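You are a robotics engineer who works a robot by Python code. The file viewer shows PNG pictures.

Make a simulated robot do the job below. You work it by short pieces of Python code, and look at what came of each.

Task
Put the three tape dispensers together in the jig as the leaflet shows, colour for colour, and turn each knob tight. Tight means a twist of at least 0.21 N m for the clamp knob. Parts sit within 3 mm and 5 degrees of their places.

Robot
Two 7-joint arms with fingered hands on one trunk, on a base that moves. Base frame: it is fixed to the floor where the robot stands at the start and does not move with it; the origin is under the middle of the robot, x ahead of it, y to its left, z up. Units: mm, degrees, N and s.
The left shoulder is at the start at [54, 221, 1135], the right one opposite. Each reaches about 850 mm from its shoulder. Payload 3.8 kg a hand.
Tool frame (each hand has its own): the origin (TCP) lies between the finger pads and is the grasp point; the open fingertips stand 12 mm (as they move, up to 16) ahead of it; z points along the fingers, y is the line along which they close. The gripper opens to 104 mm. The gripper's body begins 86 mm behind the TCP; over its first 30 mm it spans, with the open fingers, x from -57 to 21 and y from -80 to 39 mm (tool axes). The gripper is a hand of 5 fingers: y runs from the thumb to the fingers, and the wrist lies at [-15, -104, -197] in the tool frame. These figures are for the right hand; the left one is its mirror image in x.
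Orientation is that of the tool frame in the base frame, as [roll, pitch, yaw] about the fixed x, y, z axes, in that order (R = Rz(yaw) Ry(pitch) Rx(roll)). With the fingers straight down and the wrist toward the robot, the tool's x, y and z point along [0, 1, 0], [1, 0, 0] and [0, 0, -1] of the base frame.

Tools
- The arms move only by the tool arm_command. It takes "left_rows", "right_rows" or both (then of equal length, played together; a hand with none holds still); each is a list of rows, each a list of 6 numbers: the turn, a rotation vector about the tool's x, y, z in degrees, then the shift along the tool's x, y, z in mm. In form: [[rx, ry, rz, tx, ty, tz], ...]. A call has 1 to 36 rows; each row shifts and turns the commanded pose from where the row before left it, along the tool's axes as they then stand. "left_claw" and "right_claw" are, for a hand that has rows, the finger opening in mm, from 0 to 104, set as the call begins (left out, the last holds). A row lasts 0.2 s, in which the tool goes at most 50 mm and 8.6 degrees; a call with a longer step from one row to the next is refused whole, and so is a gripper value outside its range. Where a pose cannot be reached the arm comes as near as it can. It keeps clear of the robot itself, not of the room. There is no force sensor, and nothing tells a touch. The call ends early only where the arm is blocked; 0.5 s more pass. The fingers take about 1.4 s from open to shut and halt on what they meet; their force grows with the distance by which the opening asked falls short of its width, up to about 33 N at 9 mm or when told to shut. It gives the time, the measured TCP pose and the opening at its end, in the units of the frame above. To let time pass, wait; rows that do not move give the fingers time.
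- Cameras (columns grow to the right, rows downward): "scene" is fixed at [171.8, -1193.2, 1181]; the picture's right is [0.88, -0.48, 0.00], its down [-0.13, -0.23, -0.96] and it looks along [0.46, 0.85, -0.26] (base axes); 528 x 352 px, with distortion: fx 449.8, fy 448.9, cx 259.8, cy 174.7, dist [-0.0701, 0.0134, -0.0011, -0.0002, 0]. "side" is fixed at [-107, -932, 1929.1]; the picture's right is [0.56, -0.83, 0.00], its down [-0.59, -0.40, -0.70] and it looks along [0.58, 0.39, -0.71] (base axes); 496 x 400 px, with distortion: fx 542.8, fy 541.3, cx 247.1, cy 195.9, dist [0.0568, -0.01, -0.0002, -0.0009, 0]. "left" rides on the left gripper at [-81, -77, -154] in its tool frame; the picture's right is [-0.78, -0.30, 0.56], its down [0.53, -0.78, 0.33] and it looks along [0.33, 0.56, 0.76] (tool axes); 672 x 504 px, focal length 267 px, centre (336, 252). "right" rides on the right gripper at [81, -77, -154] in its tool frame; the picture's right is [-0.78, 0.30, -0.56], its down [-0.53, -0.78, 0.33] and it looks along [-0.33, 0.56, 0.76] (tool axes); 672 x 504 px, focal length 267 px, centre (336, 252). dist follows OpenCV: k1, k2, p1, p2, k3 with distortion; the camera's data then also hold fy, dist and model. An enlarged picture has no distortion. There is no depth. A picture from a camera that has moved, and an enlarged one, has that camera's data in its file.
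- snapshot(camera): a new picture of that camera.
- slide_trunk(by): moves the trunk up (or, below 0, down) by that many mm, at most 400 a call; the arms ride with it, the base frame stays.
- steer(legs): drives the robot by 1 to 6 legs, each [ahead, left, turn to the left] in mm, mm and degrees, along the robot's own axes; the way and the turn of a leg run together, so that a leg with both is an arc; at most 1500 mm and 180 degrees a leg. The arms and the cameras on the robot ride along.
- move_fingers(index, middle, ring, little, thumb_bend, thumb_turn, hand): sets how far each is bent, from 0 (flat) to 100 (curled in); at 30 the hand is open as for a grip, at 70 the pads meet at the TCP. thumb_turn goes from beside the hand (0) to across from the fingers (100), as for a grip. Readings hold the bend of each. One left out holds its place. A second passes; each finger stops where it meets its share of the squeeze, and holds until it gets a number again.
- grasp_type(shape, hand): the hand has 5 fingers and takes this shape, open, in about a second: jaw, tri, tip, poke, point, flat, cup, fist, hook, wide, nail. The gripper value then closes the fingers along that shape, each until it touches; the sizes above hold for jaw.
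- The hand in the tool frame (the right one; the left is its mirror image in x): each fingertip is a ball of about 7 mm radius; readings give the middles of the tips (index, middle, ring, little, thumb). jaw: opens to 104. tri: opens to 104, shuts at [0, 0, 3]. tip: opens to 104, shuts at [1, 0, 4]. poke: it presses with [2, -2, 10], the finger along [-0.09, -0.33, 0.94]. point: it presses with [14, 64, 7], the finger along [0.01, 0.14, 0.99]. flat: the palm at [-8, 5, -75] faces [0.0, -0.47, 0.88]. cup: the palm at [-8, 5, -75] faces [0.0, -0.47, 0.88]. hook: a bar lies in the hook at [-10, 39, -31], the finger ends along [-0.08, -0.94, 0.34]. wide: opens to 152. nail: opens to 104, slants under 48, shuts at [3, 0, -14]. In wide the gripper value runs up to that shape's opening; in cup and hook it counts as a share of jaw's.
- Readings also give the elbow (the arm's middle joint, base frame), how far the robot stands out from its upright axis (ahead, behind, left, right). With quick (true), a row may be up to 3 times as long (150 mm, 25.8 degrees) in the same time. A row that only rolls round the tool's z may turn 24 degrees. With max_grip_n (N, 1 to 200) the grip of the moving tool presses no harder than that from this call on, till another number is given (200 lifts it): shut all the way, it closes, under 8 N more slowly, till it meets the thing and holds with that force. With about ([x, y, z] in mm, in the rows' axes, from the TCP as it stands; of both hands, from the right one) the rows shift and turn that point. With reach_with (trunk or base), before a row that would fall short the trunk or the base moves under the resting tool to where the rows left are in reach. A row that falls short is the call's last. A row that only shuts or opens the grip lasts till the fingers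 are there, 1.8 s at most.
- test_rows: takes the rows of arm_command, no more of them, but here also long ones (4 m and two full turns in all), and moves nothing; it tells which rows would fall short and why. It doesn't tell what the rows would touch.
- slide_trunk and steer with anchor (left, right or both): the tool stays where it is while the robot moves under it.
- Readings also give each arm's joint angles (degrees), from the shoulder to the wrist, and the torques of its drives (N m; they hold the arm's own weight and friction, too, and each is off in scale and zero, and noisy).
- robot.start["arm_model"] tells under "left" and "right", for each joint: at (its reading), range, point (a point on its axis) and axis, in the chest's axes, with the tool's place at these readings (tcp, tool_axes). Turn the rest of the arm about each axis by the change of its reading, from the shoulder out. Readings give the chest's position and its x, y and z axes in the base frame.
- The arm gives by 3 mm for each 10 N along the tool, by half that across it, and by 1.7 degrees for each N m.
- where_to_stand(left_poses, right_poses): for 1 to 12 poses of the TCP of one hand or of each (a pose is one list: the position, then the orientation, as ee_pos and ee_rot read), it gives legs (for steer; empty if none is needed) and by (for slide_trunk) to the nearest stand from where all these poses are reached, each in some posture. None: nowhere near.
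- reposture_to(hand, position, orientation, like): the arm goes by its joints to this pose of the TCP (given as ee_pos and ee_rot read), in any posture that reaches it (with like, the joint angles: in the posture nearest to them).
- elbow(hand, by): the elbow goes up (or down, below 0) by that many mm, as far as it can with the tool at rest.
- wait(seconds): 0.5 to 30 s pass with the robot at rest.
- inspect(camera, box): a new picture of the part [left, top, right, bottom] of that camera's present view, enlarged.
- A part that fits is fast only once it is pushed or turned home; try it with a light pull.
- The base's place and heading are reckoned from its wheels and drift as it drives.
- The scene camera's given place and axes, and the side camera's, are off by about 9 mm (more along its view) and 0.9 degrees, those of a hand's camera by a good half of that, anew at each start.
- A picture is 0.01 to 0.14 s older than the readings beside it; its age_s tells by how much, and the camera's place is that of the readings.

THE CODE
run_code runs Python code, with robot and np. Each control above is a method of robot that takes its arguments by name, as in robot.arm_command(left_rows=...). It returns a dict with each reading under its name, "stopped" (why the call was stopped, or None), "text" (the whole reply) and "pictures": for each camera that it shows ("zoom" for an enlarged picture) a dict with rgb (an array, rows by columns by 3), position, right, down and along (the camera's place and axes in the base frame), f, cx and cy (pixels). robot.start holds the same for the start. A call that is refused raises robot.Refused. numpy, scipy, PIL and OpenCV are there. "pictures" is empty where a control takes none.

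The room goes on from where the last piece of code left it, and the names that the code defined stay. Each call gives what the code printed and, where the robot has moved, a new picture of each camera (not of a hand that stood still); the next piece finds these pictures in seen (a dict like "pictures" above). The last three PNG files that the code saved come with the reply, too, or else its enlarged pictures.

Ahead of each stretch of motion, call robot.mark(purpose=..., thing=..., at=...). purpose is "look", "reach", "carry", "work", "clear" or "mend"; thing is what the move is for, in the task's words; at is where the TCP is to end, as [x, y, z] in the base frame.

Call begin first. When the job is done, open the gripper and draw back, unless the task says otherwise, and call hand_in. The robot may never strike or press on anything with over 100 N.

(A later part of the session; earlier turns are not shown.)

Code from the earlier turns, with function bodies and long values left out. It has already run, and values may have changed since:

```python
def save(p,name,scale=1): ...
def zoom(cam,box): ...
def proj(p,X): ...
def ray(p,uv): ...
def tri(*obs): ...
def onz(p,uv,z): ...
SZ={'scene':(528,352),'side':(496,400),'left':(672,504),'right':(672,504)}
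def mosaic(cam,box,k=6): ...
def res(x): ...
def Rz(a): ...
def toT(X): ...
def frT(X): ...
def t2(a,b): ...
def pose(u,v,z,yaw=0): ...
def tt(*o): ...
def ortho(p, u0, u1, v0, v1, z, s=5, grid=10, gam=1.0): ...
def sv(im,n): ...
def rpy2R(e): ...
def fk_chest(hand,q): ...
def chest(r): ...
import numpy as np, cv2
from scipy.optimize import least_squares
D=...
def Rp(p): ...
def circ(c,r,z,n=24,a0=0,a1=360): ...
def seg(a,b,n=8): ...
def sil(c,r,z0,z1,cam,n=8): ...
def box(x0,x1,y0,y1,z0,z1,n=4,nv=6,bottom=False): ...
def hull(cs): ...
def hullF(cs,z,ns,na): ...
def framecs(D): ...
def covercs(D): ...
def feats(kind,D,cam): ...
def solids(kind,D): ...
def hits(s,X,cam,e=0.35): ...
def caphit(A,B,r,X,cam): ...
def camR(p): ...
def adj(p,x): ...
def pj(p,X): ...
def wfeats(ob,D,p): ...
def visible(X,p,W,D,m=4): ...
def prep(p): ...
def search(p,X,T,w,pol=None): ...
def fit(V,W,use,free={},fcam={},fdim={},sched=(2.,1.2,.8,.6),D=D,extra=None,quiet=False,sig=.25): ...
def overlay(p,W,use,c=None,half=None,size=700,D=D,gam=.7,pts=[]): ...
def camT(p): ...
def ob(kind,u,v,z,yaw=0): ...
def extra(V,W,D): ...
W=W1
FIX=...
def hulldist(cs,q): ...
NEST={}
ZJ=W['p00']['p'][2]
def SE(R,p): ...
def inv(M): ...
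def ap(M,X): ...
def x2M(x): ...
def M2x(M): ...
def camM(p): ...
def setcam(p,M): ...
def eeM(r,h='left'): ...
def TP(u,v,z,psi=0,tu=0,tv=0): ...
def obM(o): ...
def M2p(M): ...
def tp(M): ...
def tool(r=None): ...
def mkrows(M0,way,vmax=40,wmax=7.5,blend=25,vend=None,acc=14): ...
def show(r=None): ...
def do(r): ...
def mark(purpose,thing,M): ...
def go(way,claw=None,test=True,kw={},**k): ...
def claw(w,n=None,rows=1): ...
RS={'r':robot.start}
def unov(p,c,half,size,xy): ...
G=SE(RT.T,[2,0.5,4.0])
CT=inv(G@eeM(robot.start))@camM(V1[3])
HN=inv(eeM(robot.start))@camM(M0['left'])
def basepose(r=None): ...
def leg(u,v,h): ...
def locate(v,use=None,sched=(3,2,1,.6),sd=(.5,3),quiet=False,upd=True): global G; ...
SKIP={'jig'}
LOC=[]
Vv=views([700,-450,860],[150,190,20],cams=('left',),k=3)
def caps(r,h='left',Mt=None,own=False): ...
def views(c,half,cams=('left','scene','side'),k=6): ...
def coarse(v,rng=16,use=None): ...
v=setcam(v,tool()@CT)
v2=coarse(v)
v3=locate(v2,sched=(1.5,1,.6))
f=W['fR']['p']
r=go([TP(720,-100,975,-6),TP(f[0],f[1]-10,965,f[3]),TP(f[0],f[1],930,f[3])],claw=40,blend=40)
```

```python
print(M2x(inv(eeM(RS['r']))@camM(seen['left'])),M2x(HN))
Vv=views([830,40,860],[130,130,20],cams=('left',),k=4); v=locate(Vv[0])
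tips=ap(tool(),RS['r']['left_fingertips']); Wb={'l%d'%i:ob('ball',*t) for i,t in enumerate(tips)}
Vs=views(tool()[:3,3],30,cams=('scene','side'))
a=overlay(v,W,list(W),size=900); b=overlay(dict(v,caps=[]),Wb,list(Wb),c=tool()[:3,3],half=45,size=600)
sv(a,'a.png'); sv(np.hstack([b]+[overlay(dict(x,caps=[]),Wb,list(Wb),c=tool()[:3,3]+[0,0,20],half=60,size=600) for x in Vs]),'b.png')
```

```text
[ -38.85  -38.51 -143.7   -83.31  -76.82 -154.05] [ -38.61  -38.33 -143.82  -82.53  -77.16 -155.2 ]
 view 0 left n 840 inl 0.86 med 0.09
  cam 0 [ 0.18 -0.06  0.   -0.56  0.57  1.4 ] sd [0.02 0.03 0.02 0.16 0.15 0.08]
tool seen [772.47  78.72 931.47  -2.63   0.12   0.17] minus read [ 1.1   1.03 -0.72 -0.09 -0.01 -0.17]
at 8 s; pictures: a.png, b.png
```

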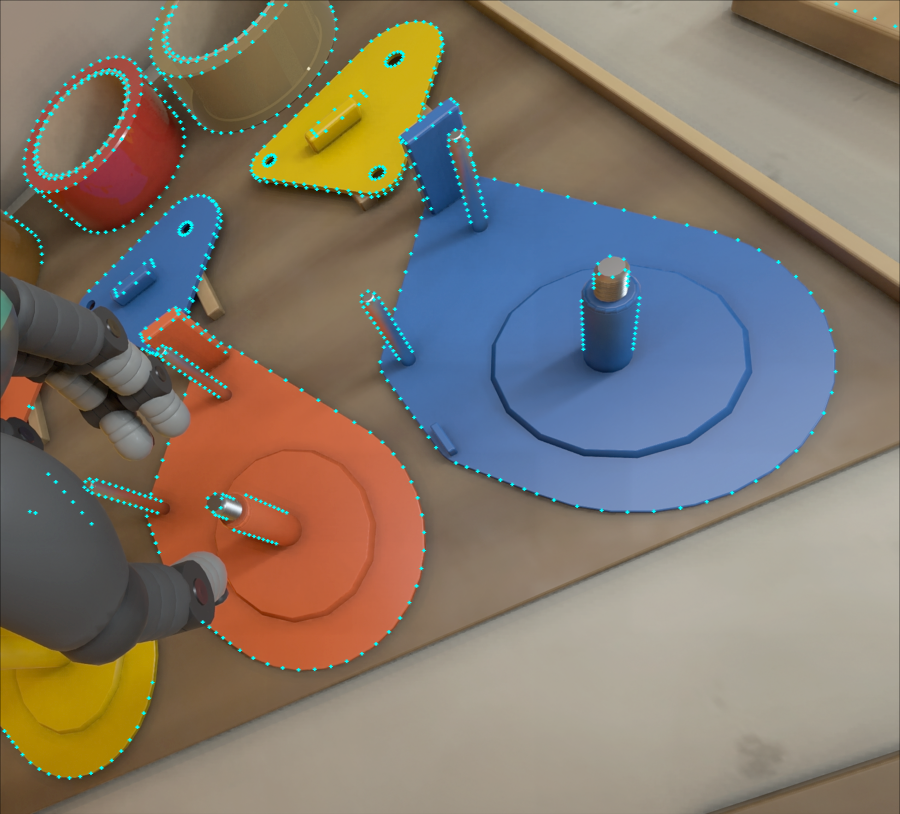

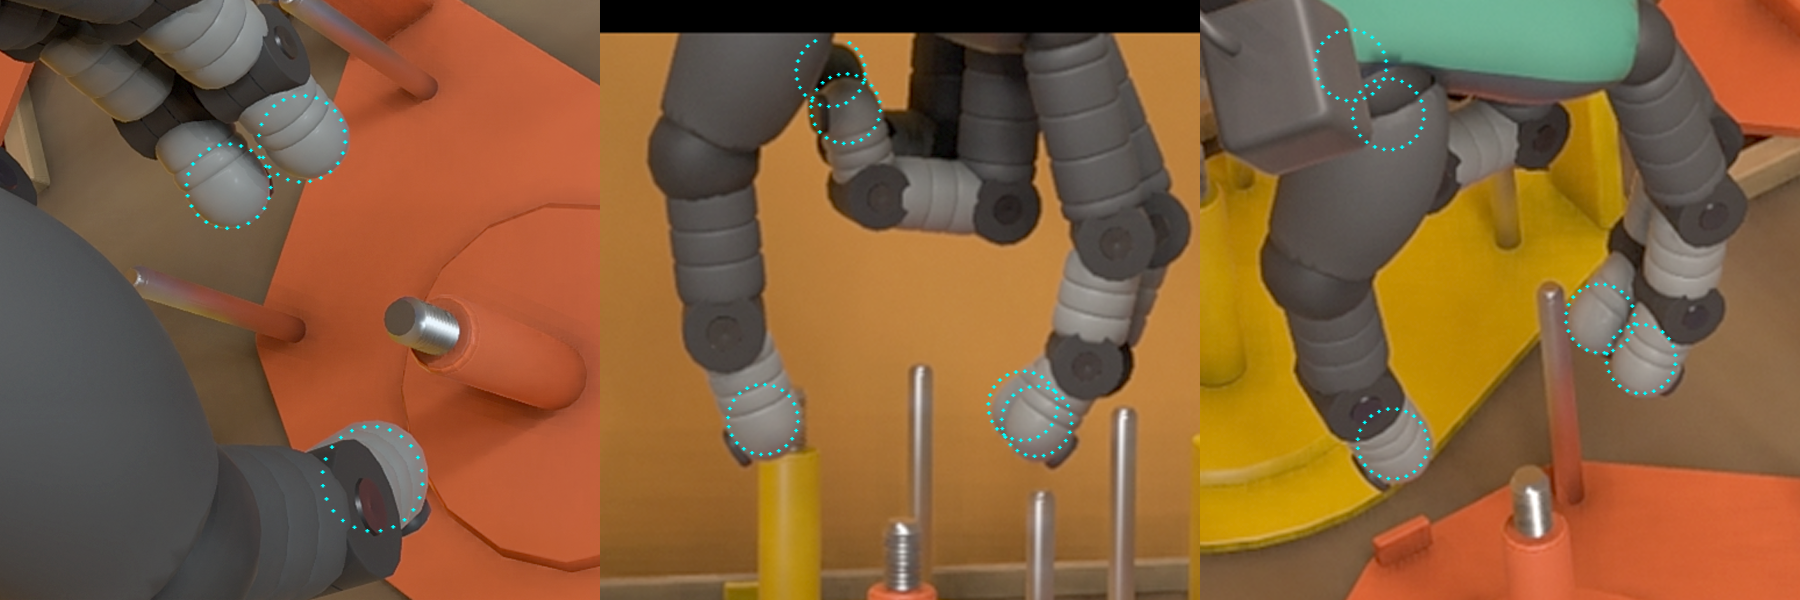

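```python
def grasp_pose(name,off,psi):
    o=W[name]; p=ap(obM(o),[off[0],off[1],off[2]]); return TP(*p,psi)
gp=grasp_pose('fR',(-1.2,0,45),f[3])
r=go([gp@SE(np.eye(3),[0,0,-25]),gp],blend=10,vmax=20)
r=claw(0,n=25); print(r['left_fingertips'],r['left_bend'])
Vv=views([790,60,870],[70,70,30]); v=locate(Vv[0],use=[n for n in W if n not in SKIP and n!='fR'])
Vv[0]=v
_,W2,_=fit(Vv,W,['fR'],{'fR':[2,2,2,2,2,2]})
sv(np.hstack([overlay(x,W2,['fR'],c=[790,75,875],half=70,size=600) for x in Vv]),'a.png')
```

```text
t 9.6 stopped None tool [771.59  72.4  881.57  -2.13  -0.01  -0.43] gap 39.1 elbow [440.56 -81.35 907.31] q [36.8, 19.0, 49.1, 94.3, 11.5, -95.3, -32.0]
t 11.3 stopped None tool [771.59  72.4  881.67  -2.13   0.09  -0.43] gap 4.3 elbow [440.56 -81.35 907.31] q [36.8, 19.0, 49.0, 94.3, 11.4, -95.3, -32.0]
[[-9.8, 5.4, 3.8], [7.8, 8.8, 4.1], [24.5, -6.7, -56.0], [36.4, -7.3, -62.7], [0.0, -13.5, 3.6]] [70.0, 68.0, 95.0, 96.0, 66.0, 100.0]
 view 0 left n 174 inl 0.91 med 0.06
  cam 0 [-0.04  0.01  0.02 -1.2  -0.18  0.9 ] sd [0.07 0.1  0.06 0.46 0.35 0.43]
tool seen [772.53  73.55 881.7   -2.12   0.11  -0.4 ] minus read [0.93 1.15 0.03 0.   0.02 0.04]
 view 0 left n 105 inl 0.83 med 0.13
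 view 1 scene n 145 inl 0.81 med 0.10
 view 2 side n 138 inl 0.84 med 0.07
  fR [772.02  75.26 838.15  -2.57   0.09  -0.03] sd [0.07 0.1  0.08 0.08 0.08 0.07]
at 11 s; pictures: scene, left, side, a.png
```

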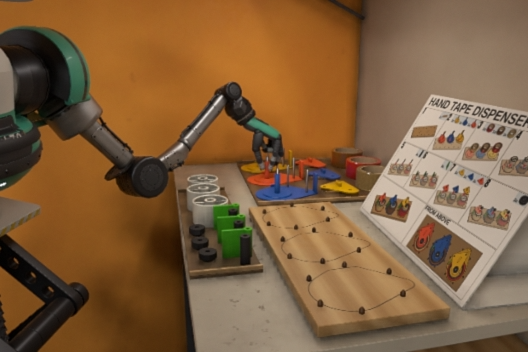

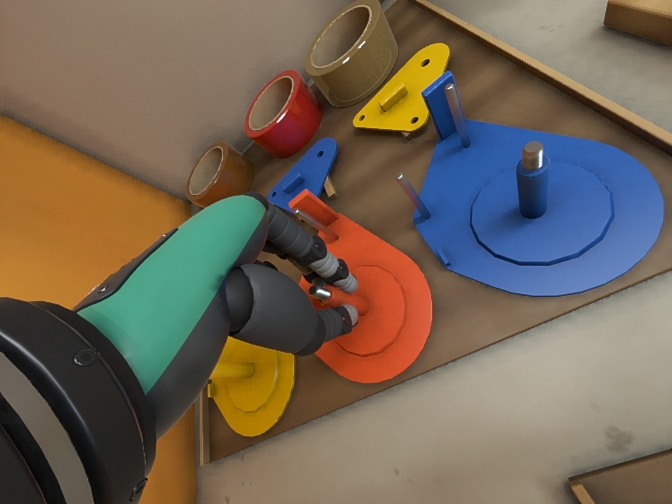

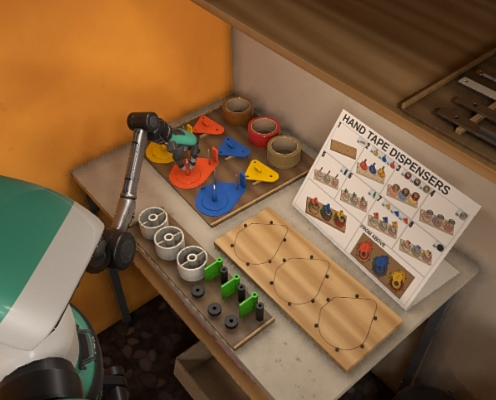

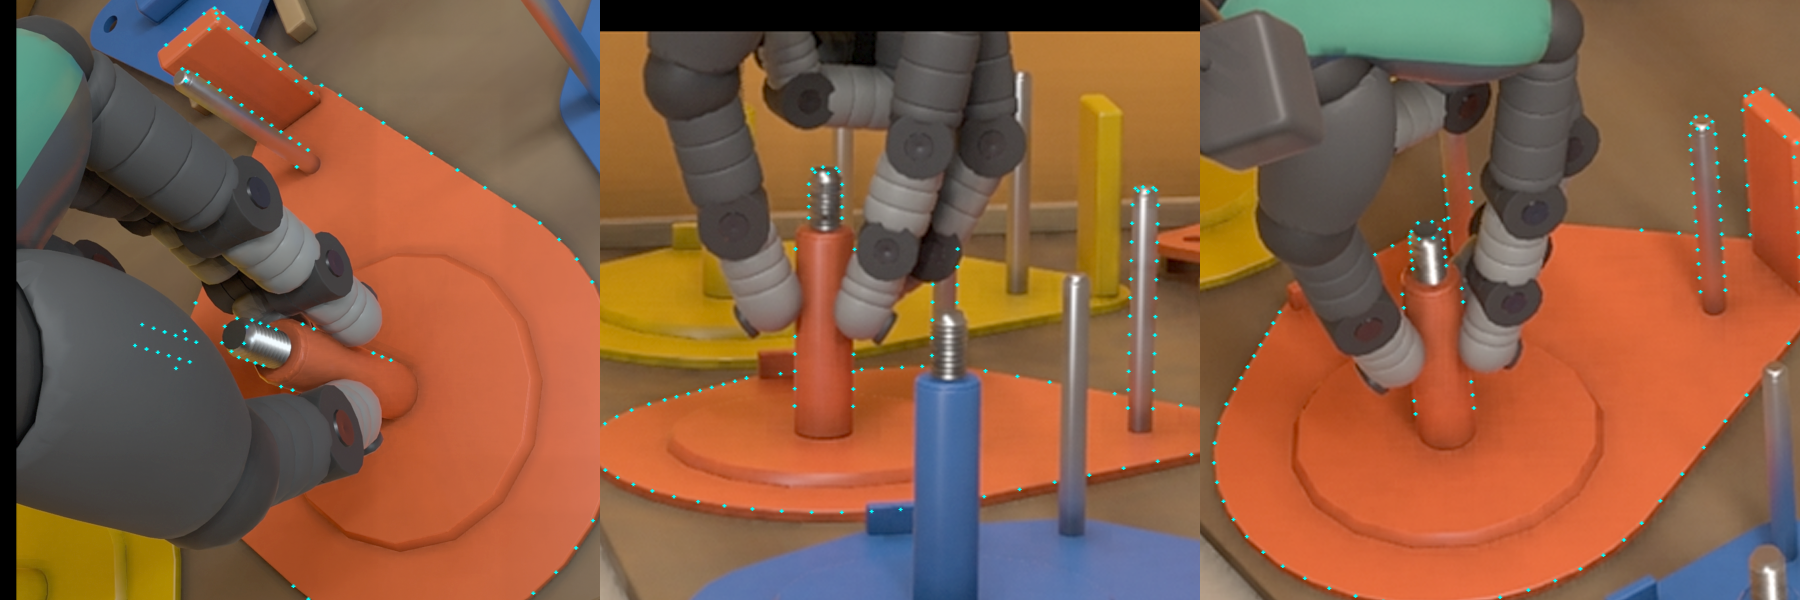

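```python
W['fR']=W2['fR']; REL=inv(tool())@obM(W['fR']); print(M2x(REL))
def up(M,dz,du=0,dv=0): return SE(np.eye(3),[du,dv,dz])@M
def tgt(p): return obM(dict(p=np.array(p,float)))@inv(REL)
goal=[*NEST['R'][:2],ZJ,NEST['R'][2],0,0]
T0=tool(); T1=tgt(goal)
mark('carry','red frame',T1)
r=go([up(T0,98),up(T1,83),up(T1,22)],blend=25,vmax=36,acc=9)
def look(name,c,half,cams=('left','scene','side'),k=6,sd=(3,3,3,3,3,3),sched=(3,2,1,.6),use=None,pic=True,draw=[],size=600,phalf=None,pc=None):
    global REL,Vv
    W[name]=dict(W[name],p=M2p(tool()@REL))
    Vv=views(c,half,cams,k)
    if Vv[0]['cam']=='left':
        Vv[0]=locate(Vv[0],use=use or [n for n in W if n not in SKIP and n!=name],sched=(2,1,.6))
        W[name]=dict(W[name],p=M2p(tool()@REL))
    _,W2,_=fit(Vv,W,[name],{name:sd},sched=sched); W[name]=W2[name]
    R2=inv(tool())@obM(W[name]); print('moved in hand',M2x(inv(REL)@R2)); REL=R2
    if pic: sv(np.hstack([overlay(x,W,[name]+draw,c=c if pc is None else pc,half=phalf or np.max(half),size=size) for x in Vv]),'a.png')
look('fR',[760,-263,885],[90,80,45],k=dict(left=4,scene=6,side=6),draw=['p0%d'%j for j in range(6)])
print('error',W['fR']['p']-goal)
```

```text
[-126.61 -127.61   -0.44    1.6    -0.86   43.55]
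t 15.2 stopped None tool [ 740.34 -264.58  920.43    0.78   -0.28   -0.3 ] gap 0.0 elbow [ 425.33 -132.98  889.86] q [33.4, 11.8, -2.9, 115.2, -0.9, -104.6, 21.5]
 view 0 left n 100 inl 0.95 med 0.06
  cam 0 [-0.21  0.03  0.15  0.26 -1.06 -1.27] sd [0.16 0.15 0.08 0.64 0.75 0.27]
tool seen [ 739.8  -265.48  921.45    0.77   -0.16   -0.07] minus read [-0.54 -0.9   1.02 -0.01  0.12  0.23]
 view 0 left n 93 inl 0.13 med 0.29
 view 1 scene n 137 inl 0.26 med 0.30
 view 2 side n 114 inl 0.06 med 0.13
  fR [ 739.14 -263.76  876.8     0.54    0.22    0.18] sd [0.23 0.35 0.22 0.31 0.23 0.16]
moved in hand [ 0.42 -0.11  0.22  0.18  0.26 -1.1 ]
error [-2.04 -0.33 23.64  0.39  0.22  0.18]
at 15 s; pictures: scene, left, side, a.png
```

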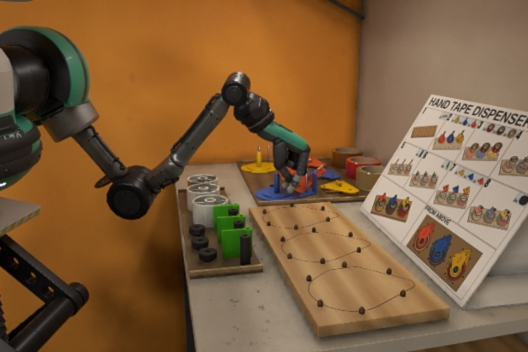

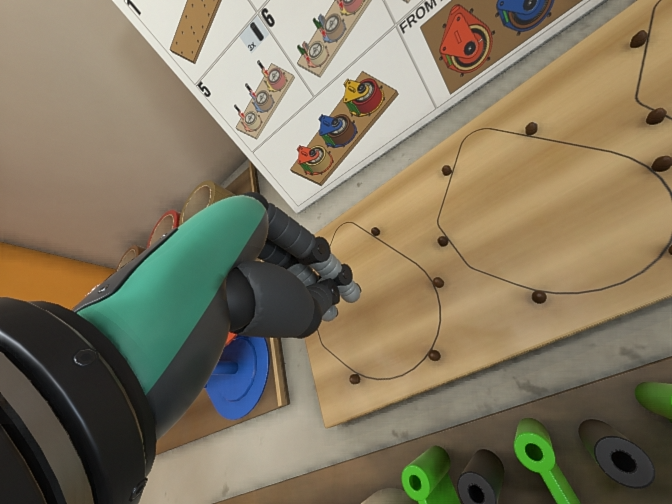

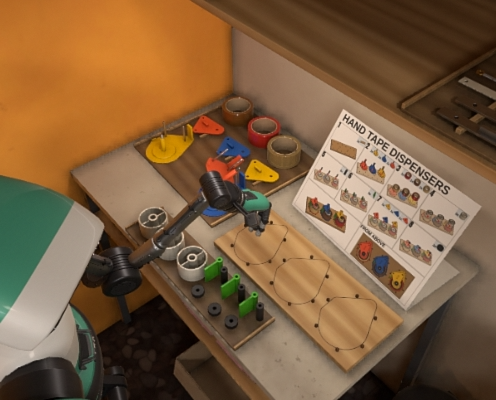

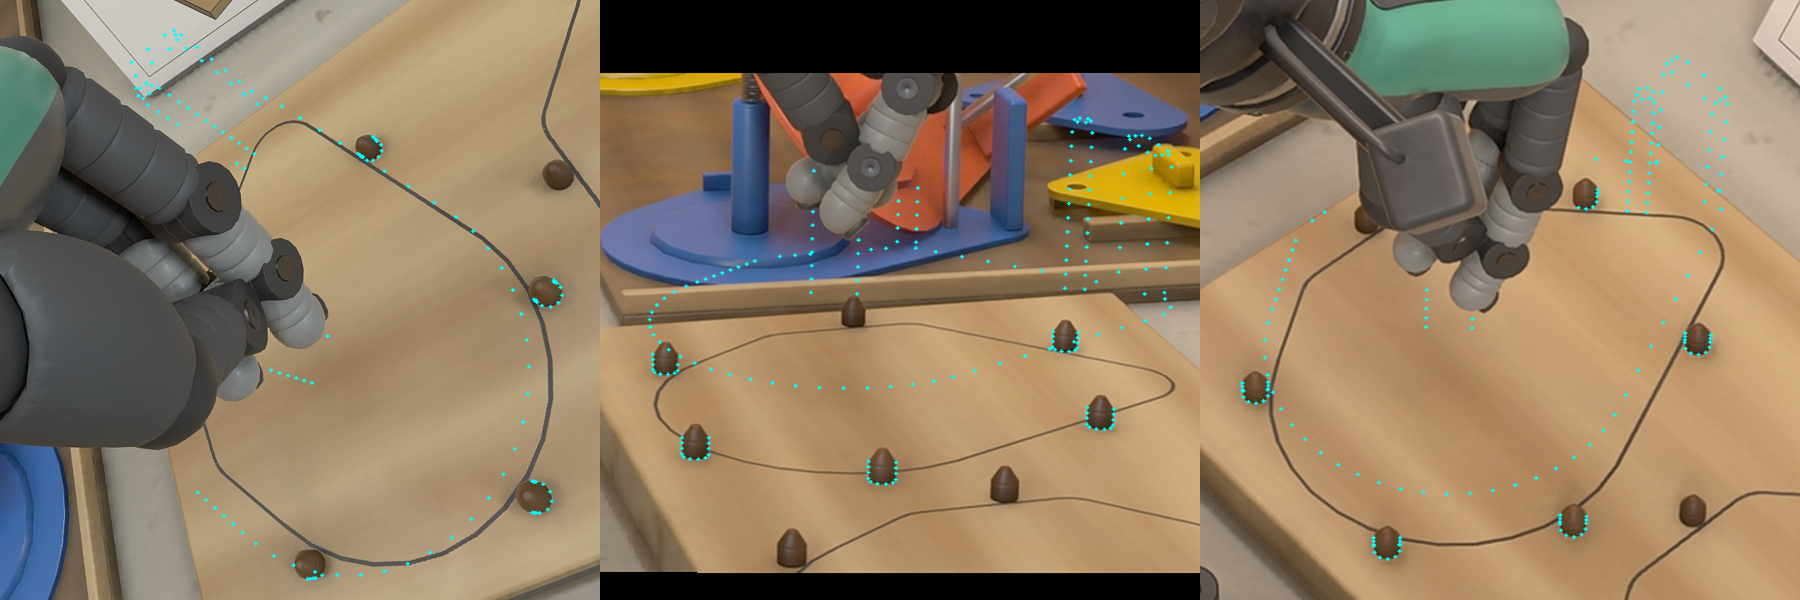

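```python
print(RS['r']['left_fingertips'],RS['r']['left_bend'])
Vs=views([820,20,880],[110,110,50],cams=('scene','side'))
sv(overlay(Vs[0],W,[],c=[820,20,880],half=130,size=1100),'a.png'); sv(overlay(Vs[1],W,['fB','cB','cY','cR','fY'],c=[820,20,880],half=170,size=1100),'b.png')
```

```text
[[-10.1, -2.0, 2.0], [9.5, -6.9, -1.6], [25.5, -4.1, -66.2], [37.1, -6.1, -70.1], [-1.2, 9.1, -4.0]] [72.0, 75.0, 100.0, 100.0, 80.0, 100.0]
at 15 s; pictures: a.png, b.png
```

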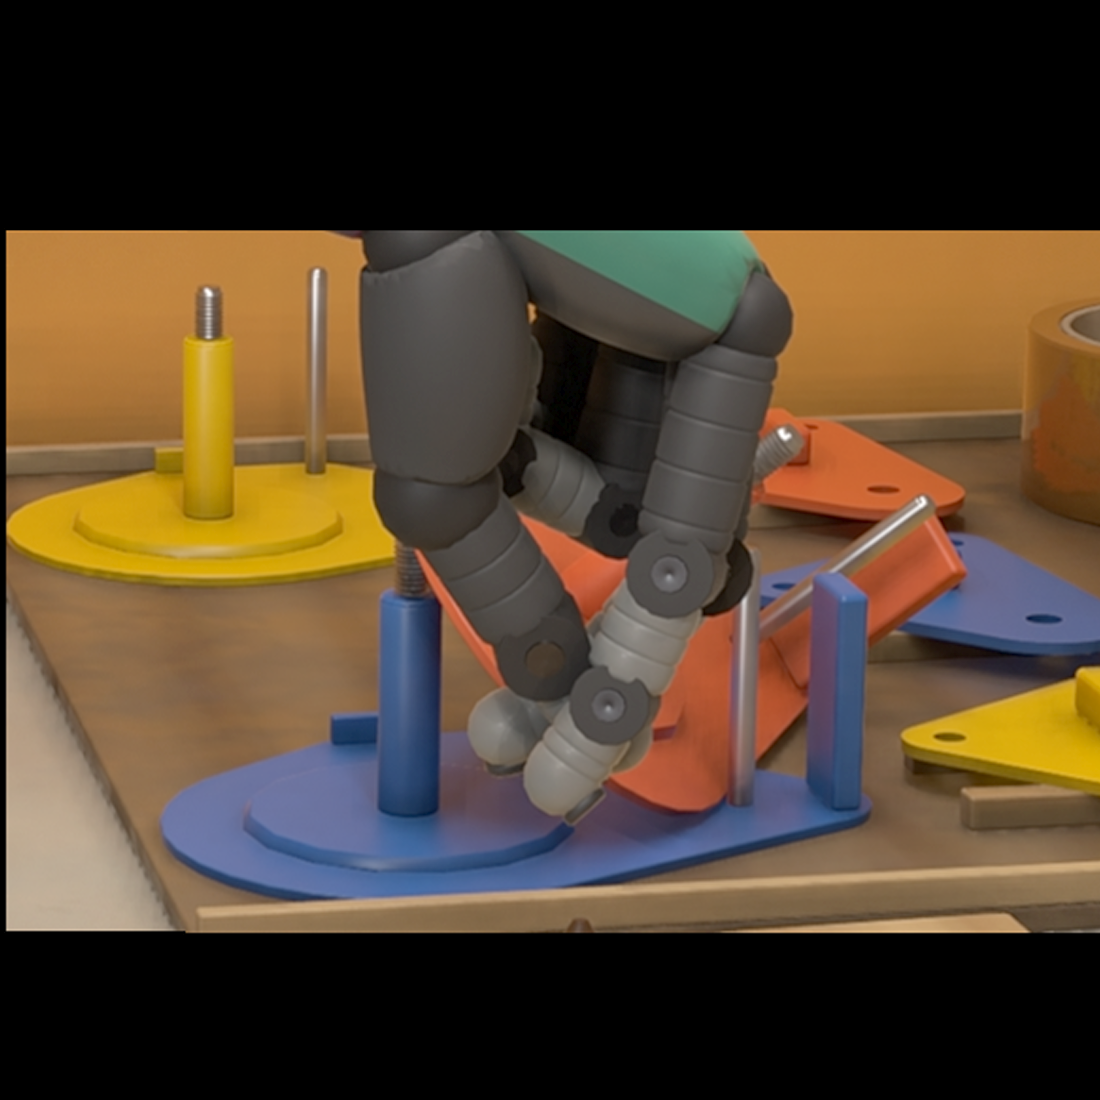

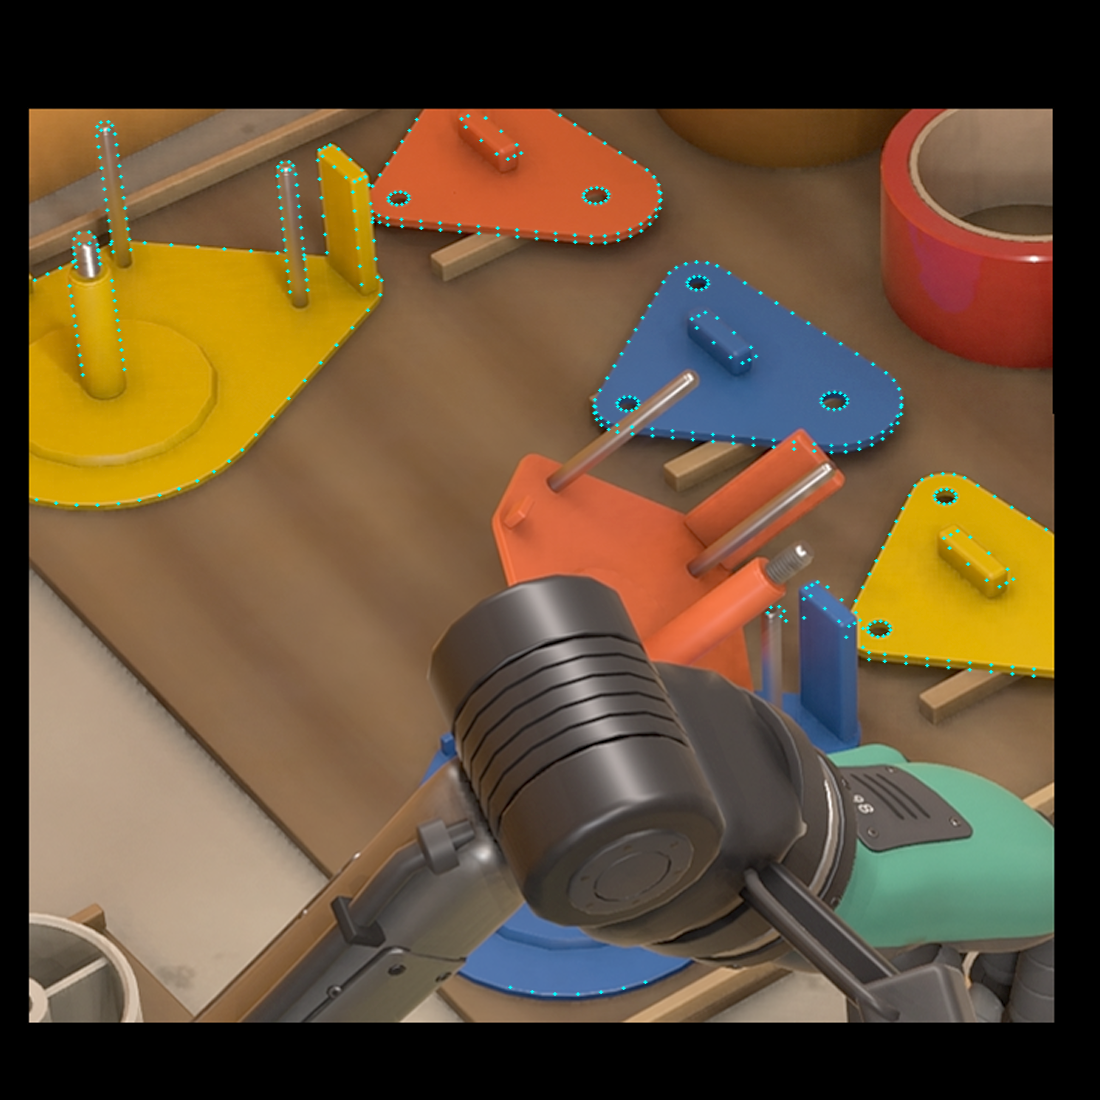

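```python
c=[820,20,880]
sc_=lambda xy:unov(Vs[0],c,130,1100,xy); sd_=lambda xy:unov(Vs[1],c,170,1100,xy)
Lp=np.array([[0,0,D['stud_h']],[D['ax'],0,D['pin_h']],[D['bx'],D['by'],D['pin_h']],[D['bx'],D['by'],2.5],[D['ax'],0,2.5]])
obs=[(0,0,sc_((788,433))),(1,0,sd_((805,550))),(0,1,sc_((925,501))),(1,1,sd_((827,467))),(1,2,sd_((691,376))),(1,3,sd_((554,485))),(1,4,sd_((696,570)))]
f_=lambda p:np.concatenate([pj(Vs[vi],ap(obM(dict(p=p)),Lp[j]))[0]-uv for vi,j,uv in obs])
s=least_squares(f_,[790,10,880,0,0,45]); print(s.x,s.fun)
W['fR']['p']=s.x
_,W2,_=fit(Vs,W,['fR','fB'],{'fR':[2]*6,'fB':[3,3,0,3,0,0]},sched=(3,2,1,.6)); W.update(fR=W2['fR'],fB=W2['fB'])
sv(overlay(Vs[0],W,['fR','fB'],c=[820,20,880],half=130,size=1000),'a.png'); sv(overlay(Vs[1],W,['fR','fB'],c=[820,0,880],half=130,size=1000),'b.png')
Mo=obM(W['fR']); print(Mo)
out=np.vstack([f[0] for f in hullF(framecs(D),0,8,[24,8,4,2])]); ow=ap(Mo,out); i=np.argsort(ow[:,2])[:8]; print(out[i],ow[i])
Mb=obM(W['fB'])
for nm,q in dict(stud=[0,0,D['stud_h']],a=[D['ax'],0,D['pin_h']],b=[D['bx'],D['by'],D['pin_h']]).items(): print(nm,ap(Mb,q),'in red frame axes',ap(inv(Mo)@Mb,q),'red',ap(Mo,q))
```

```text
[804.07 -43.24 882.58  31.72  26.19  40.8 ] [ 0.5   0.07 -1.01 -0.11  1.57 -0.74  2.77 -0.5   0.38  0.4  -1.96  0.69 -2.24  0.78]
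 view 0 scene n 177 inl 0.80 med 0.15
 view 1 side n 157 inl 0.72 med 0.19
  fR [803.95 -42.54 881.33  31.8   26.72  40.57] sd [0.15 0.19 0.19 0.12 0.14 0.14]
  fB [765.87 -58.98 838.08  -1.95   0.     0.  ] sd [0.09 0.26 0.21]
[[  0.73  -0.27   0.63 803.95]
 [  0.61   0.68  -0.41 -42.54]
 [ -0.31   0.68   0.66 881.33]
 [  0.     0.     0.     1.  ]]
[[ 20.61 -50.9    0.  ]
 [ 28.29 -47.34   0.  ]
 [ 37.47 -42.95   0.  ]
 [ 46.64 -38.56   0.  ]
 [ 55.81 -34.17   0.  ]
 [ 64.98 -29.78   0.  ]
 [ 74.15 -25.39   0.  ]
 [ 14.19 -53.05   0.  ]] [[832.79 -64.72 840.2 ]
 [837.45 -57.64 840.2 ]
 [842.96 -49.1  840.3 ]
 [848.48 -40.57 840.4 ]
 [854.   -32.03 840.5 ]
 [859.52 -23.49 840.6 ]
 [865.04 -14.95 840.7 ]
 [828.68 -70.07 840.76]]
stud [765.87 -58.98 906.74] in red frame axes [-45.8   16.4   -0.26] red [846.95 -70.86 926.75]
a [841.95 -61.57 899.47] in red frame axes [ 10.55 -10.89  43.65] red [898.06 -21.79 897.97]
b [807.76  -5.75 899.47] in red frame axes [19.34 36.36 -0.79] red [856.91  -6.42 946.5 ]
at 15 s; pictures: a.png, b.png
```

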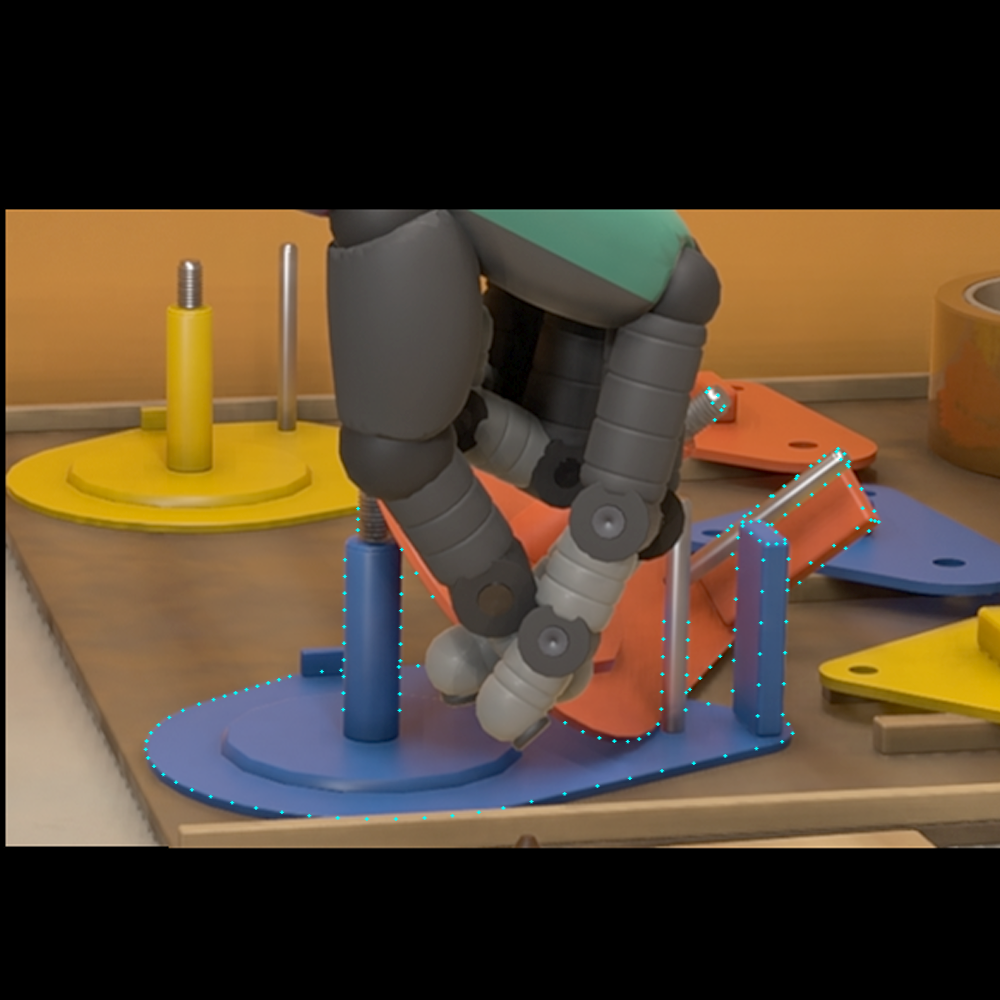

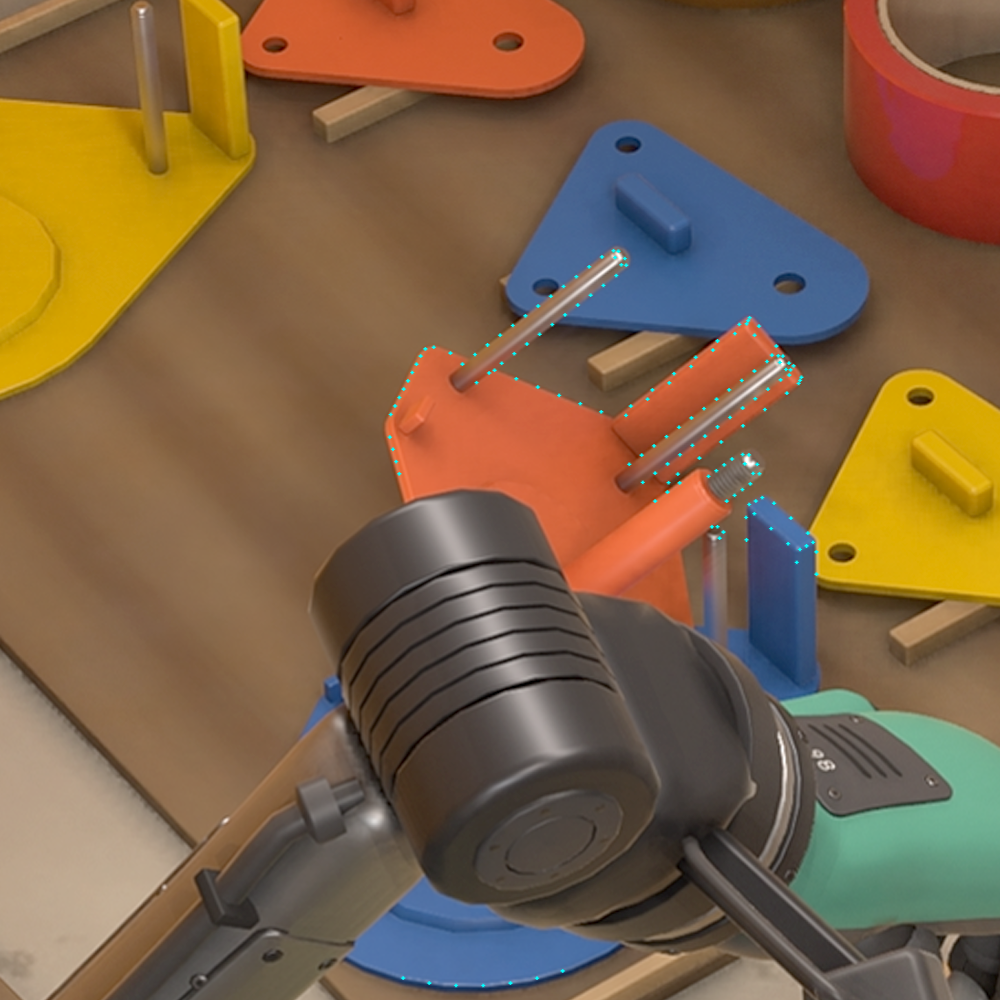

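```python
def egrasp(name,rho,h=44,zt=2.):
    c,s=np.cos(np.radians(rho)),np.sin(np.radians(rho))
    R=np.array([[0,c,-s],[1,0,0],[0,-s,-c]]).T
    L=SE(R,[46.7,0,h])@SE(np.eye(3),[0,0,-zt])
    return obM(W[name])@SE(np.eye(3),[-13.85,0,0])@SE(Rz(-0.9),[0,0,0])@SE(np.eye(3),[13.85,0,0])@L
def back(M,d): return M@SE(np.eye(3),[0,0,-d])
gp=egrasp('fR',35); print(tp(gp),ap(gp,[15,-104,-197]))
T0=tool(); way=[up(T0,70),up(back(gp,95),5),back(gp,55)]
print(robot.test_rows(left_rows=mkrows(T0,way+[gp]))['text'])
rel=inv(gp)@obM(W['fR']); Tn=obM(dict(p=np.array(goal)))@inv(rel); print(tp(Tn))
print(robot.test_rows(left_rows=[list(M2x(inv(a)@b)) for a,b in zip([T0]+way+[gp,up(gp,80),up(Tn,80)],way+[gp,up(gp,80),up(Tn,80),Tn])])['text'])
```

```text
[866.64 -32.96 896.95  37.17  -3.41  21.39] [ 853.39  -71.31 1116.5 ]
every row is in reach
left fingertips at the last pose, as now bent (base frame): [[825.0, -278.0, 890.0], [816.0, -261.0, 899.0], [837.0, -249.0, 960.0], [833.0, -239.0, 968.0], [834.0, -266.0, 894.0]]
[ 787.89 -263.12  898.8    -0.75  -35.      0.46]
left hand would fall short: row 2 (row 2: the arm is stretched; short by 7.0 mm and 1.0 degrees; another posture of the arm reaches the last pose; with reach_with the robot looks for a place from which the rows are in reach)
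left fingertips at the last pose, as now bent (base frame): [[680.0, -475.0, 899.0], [681.0, -456.0, 891.0], [698.0, -410.0, 935.0], [699.0, -397.0, 932.0], [694.0, -468.0, 899.0]]
at 15 s; pictures: scene, side
```

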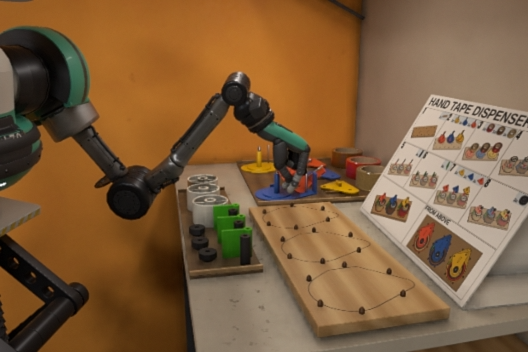

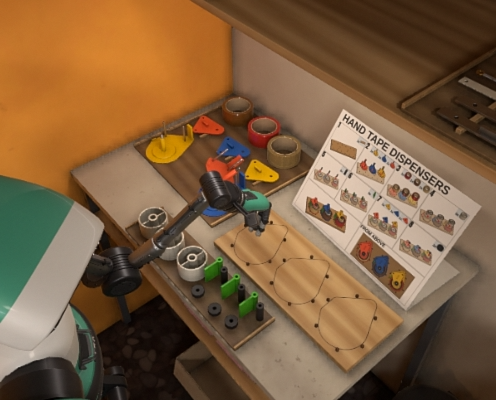

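```python
mark('mend','red frame',gp)
r=do(robot.grasp_type(shape='wide',hand='left')); print(r['left_fingertips'],r['left_bend'])
T0=tool(); hov=back(gp,32)
r=go([up(T0,65),up(hov,55),hov],claw=126,blend=30,vmax=36)
print(r['left_fingertips'],r['left_bend'])
Vv=views([860,-30,890],[100,100,50],k=dict(left=4,scene=6,side=6)); Vv[0]=locate(Vv[0],use=[n for n in W if n not in SKIP and n!='fR'])
_,W2,_=fit(Vv,W,['fR','fB'],{'fR':[2]*6,'fB':[3,3,0,3,0,0]},sched=(2,1,.6)); W.update(fR=W2['fR'],fB=W2['fB'])
sv(np.hstack([overlay(x,W,['fR'],c=[860,-30,900],half=95,size=620) for x in Vv]),'a.png'); print(M2x(inv(hov)@tool()))
```

```text
t 16.1 stopped None tool [ 739.9  -265.45  921.55    0.87   -0.26    0.03] gap 146.0 elbow [ 424.68 -133.78  892.41] q [33.4, 11.8, -2.9, 115.2, -0.9, -104.6, 21.5]
[[-8.1, 77.7, -11.4], [9.6, 81.3, -11.7], [28.7, 72.7, -11.2], [45.8, 66.6, -26.0], [-0.6, -78.8, -11.4]] [18.0, 17.0, 21.0, 18.0, 0.0, 100.0]
t 19.5 stopped None tool [879.4  -32.97 929.27  37.08  -3.27  21.38] gap 126.0 elbow [ 546.59  -85.24 1065.24] q [75.3, 30.7, -5.6, 41.4, -0.2, -99.4, 28.4]
[[-5.6, 70.3, -4.3], [10.8, 70.4, -2.8], [27.2, 70.8, -7.8], [43.5, 67.1, -27.1], [-0.2, -69.2, -4.9]] [24.0, 24.0, 22.0, 16.0, 0.0, 100.0]
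 view 0 left n 349 inl 0.90 med 0.08
  cam 0 [ 0.14  0.05  0.01 -0.17 -0.33  1.25] sd [0.07 0.08 0.04 0.41 0.35 0.12]
tool seen [880.1  -32.19 928.15  36.98  -3.29  21.27] minus read [ 0.7   0.79 -1.12 -0.1  -0.02 -0.11]
 view 0 left n 225 inl 0.79 med 0.12
 view 1 scene n 271 inl 0.69 med 0.18
 view 2 side n 283 inl 0.80 med 0.11
  fR [803.85 -42.6  881.23  31.82  26.61  40.5 ] sd [0.07 0.1  0.09 0.07 0.09 0.09]
  fB [765.89 -59.04 838.08  -1.86   0.     0.  ] sd [0.05 0.09 0.08]
[-0.16  0.02  0.17 -1.64  0.21 -1.95]
at 20 s; pictures: scene, left, side, a.png
```

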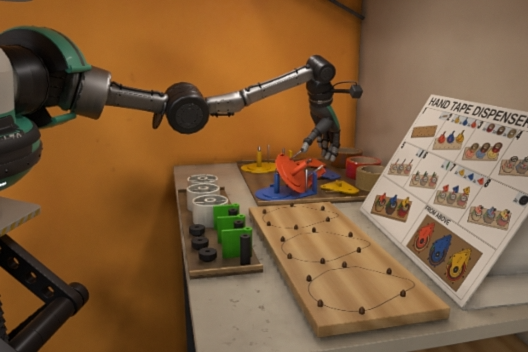

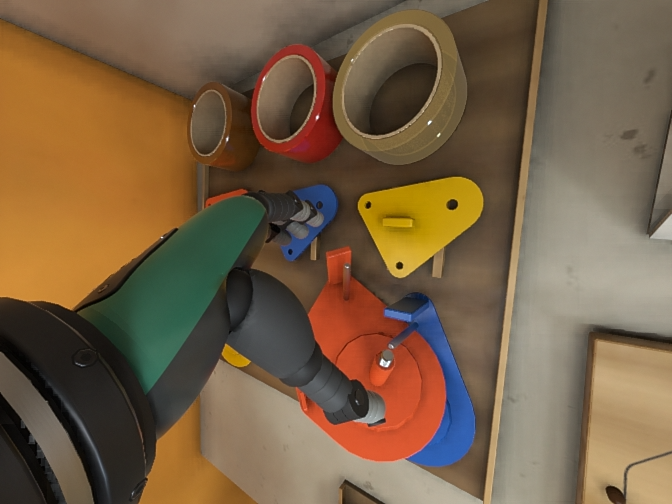

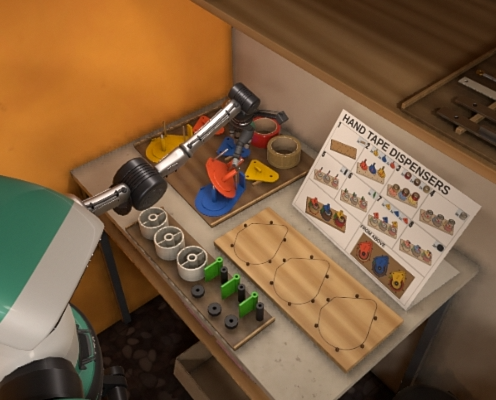

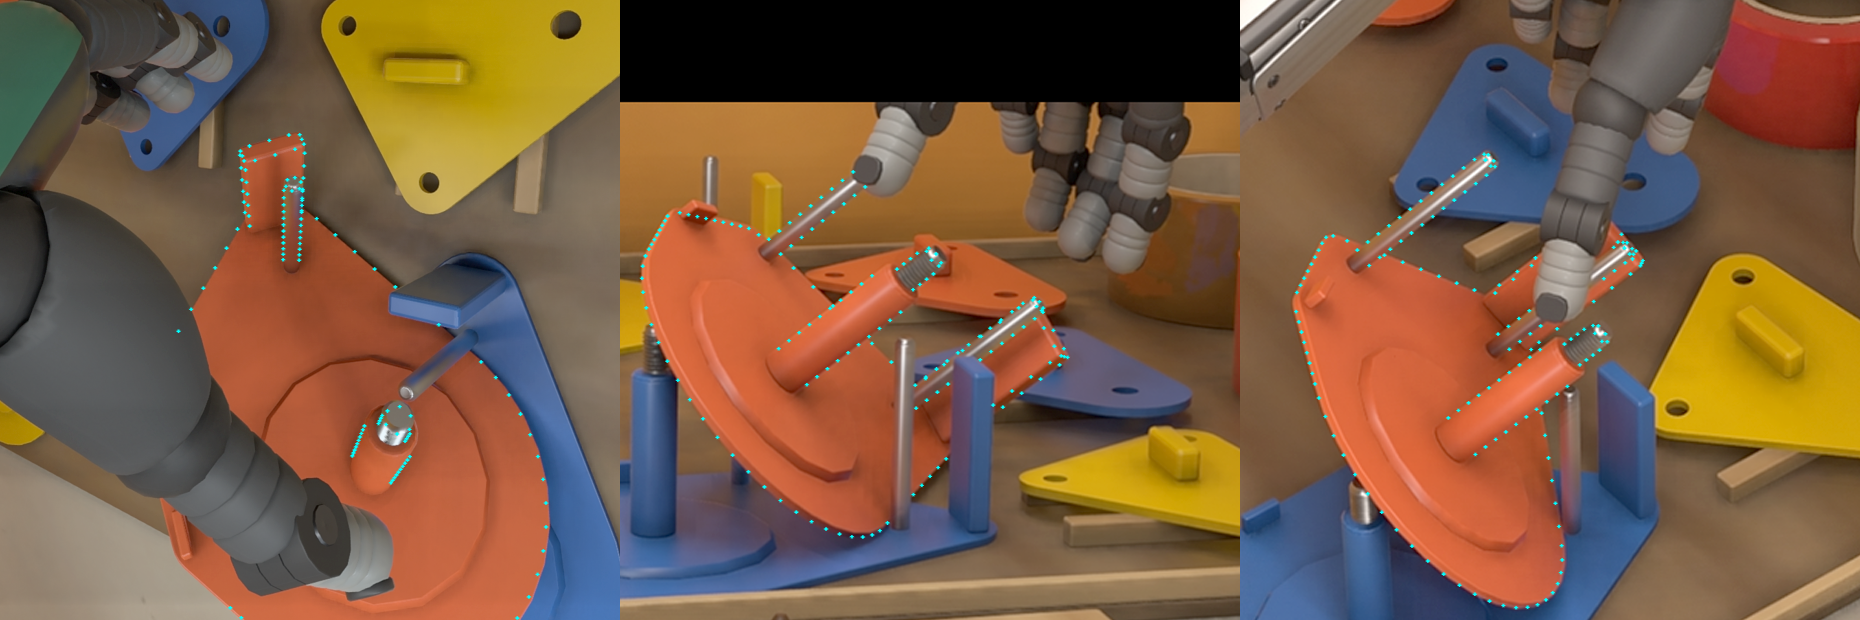

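```python
gp=egrasp('fR',35); 
r=go([back(gp,14),gp],blend=6,vmax=14,acc=8)
Vv=views([860,-30,890],[80,80,40],k=dict(left=4,scene=6,side=6)); Vv[0]=locate(Vv[0],use=[n for n in W if n not in SKIP and n!='fR'])
print('err',M2x(inv(gp)@tool()))
_,W2,_=fit(Vv,W,['fR'],{'fR':[2]*6},sched=(2,1,.6))
print('tips in frame axes',ap(inv(obM(W2['fR']))@tool(),r['left_fingertips']))
sv(np.hstack([overlay(x,W,[],c=[865,-30,895],half=85,size=620) for x in Vv]),'a.png')
```

```text
t 20.6 stopped None tool [867.13 -31.58 896.35  36.87  -3.19  21.2 ] gap 126.0 elbow [ 532.21  -74.19 1031.03] q [66.8, 31.3, -3.2, 49.6, 1.4, -100.1, 29.8]
 view 0 left n 273 inl 0.92 med 0.08
  cam 0 [ 0.01  0.09 -0.12 -0.93 -0.49 -0.6 ] sd [0.07 0.07 0.05 0.31 0.31 0.13]
tool seen [867.68 -31.43 897.14  36.96  -3.31  21.11] minus read [ 0.55  0.15  0.79  0.08 -0.12 -0.09]
err [-0.28  0.05  0.2   0.59  1.7  -0.72]
 view 0 left n 137 inl 0.76 med 0.15
 view 1 scene n 148 inl 0.62 med 0.22
 view 2 side n 126 inl 0.64 med 0.16
  fR [803.84 -42.69 881.3   31.86  26.64  40.52] sd [0.07 0.1  0.08 0.07 0.09 0.09]
tips in frame axes [[118.72  -2.22  52.95]
 [119.09  10.35  42.32]
 [119.79  26.64  37.02]
 [116.46  51.12  43.46]
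 [-20.66   4.86  49.53]]
at 21 s; pictures: scene, left, side, a.png
```

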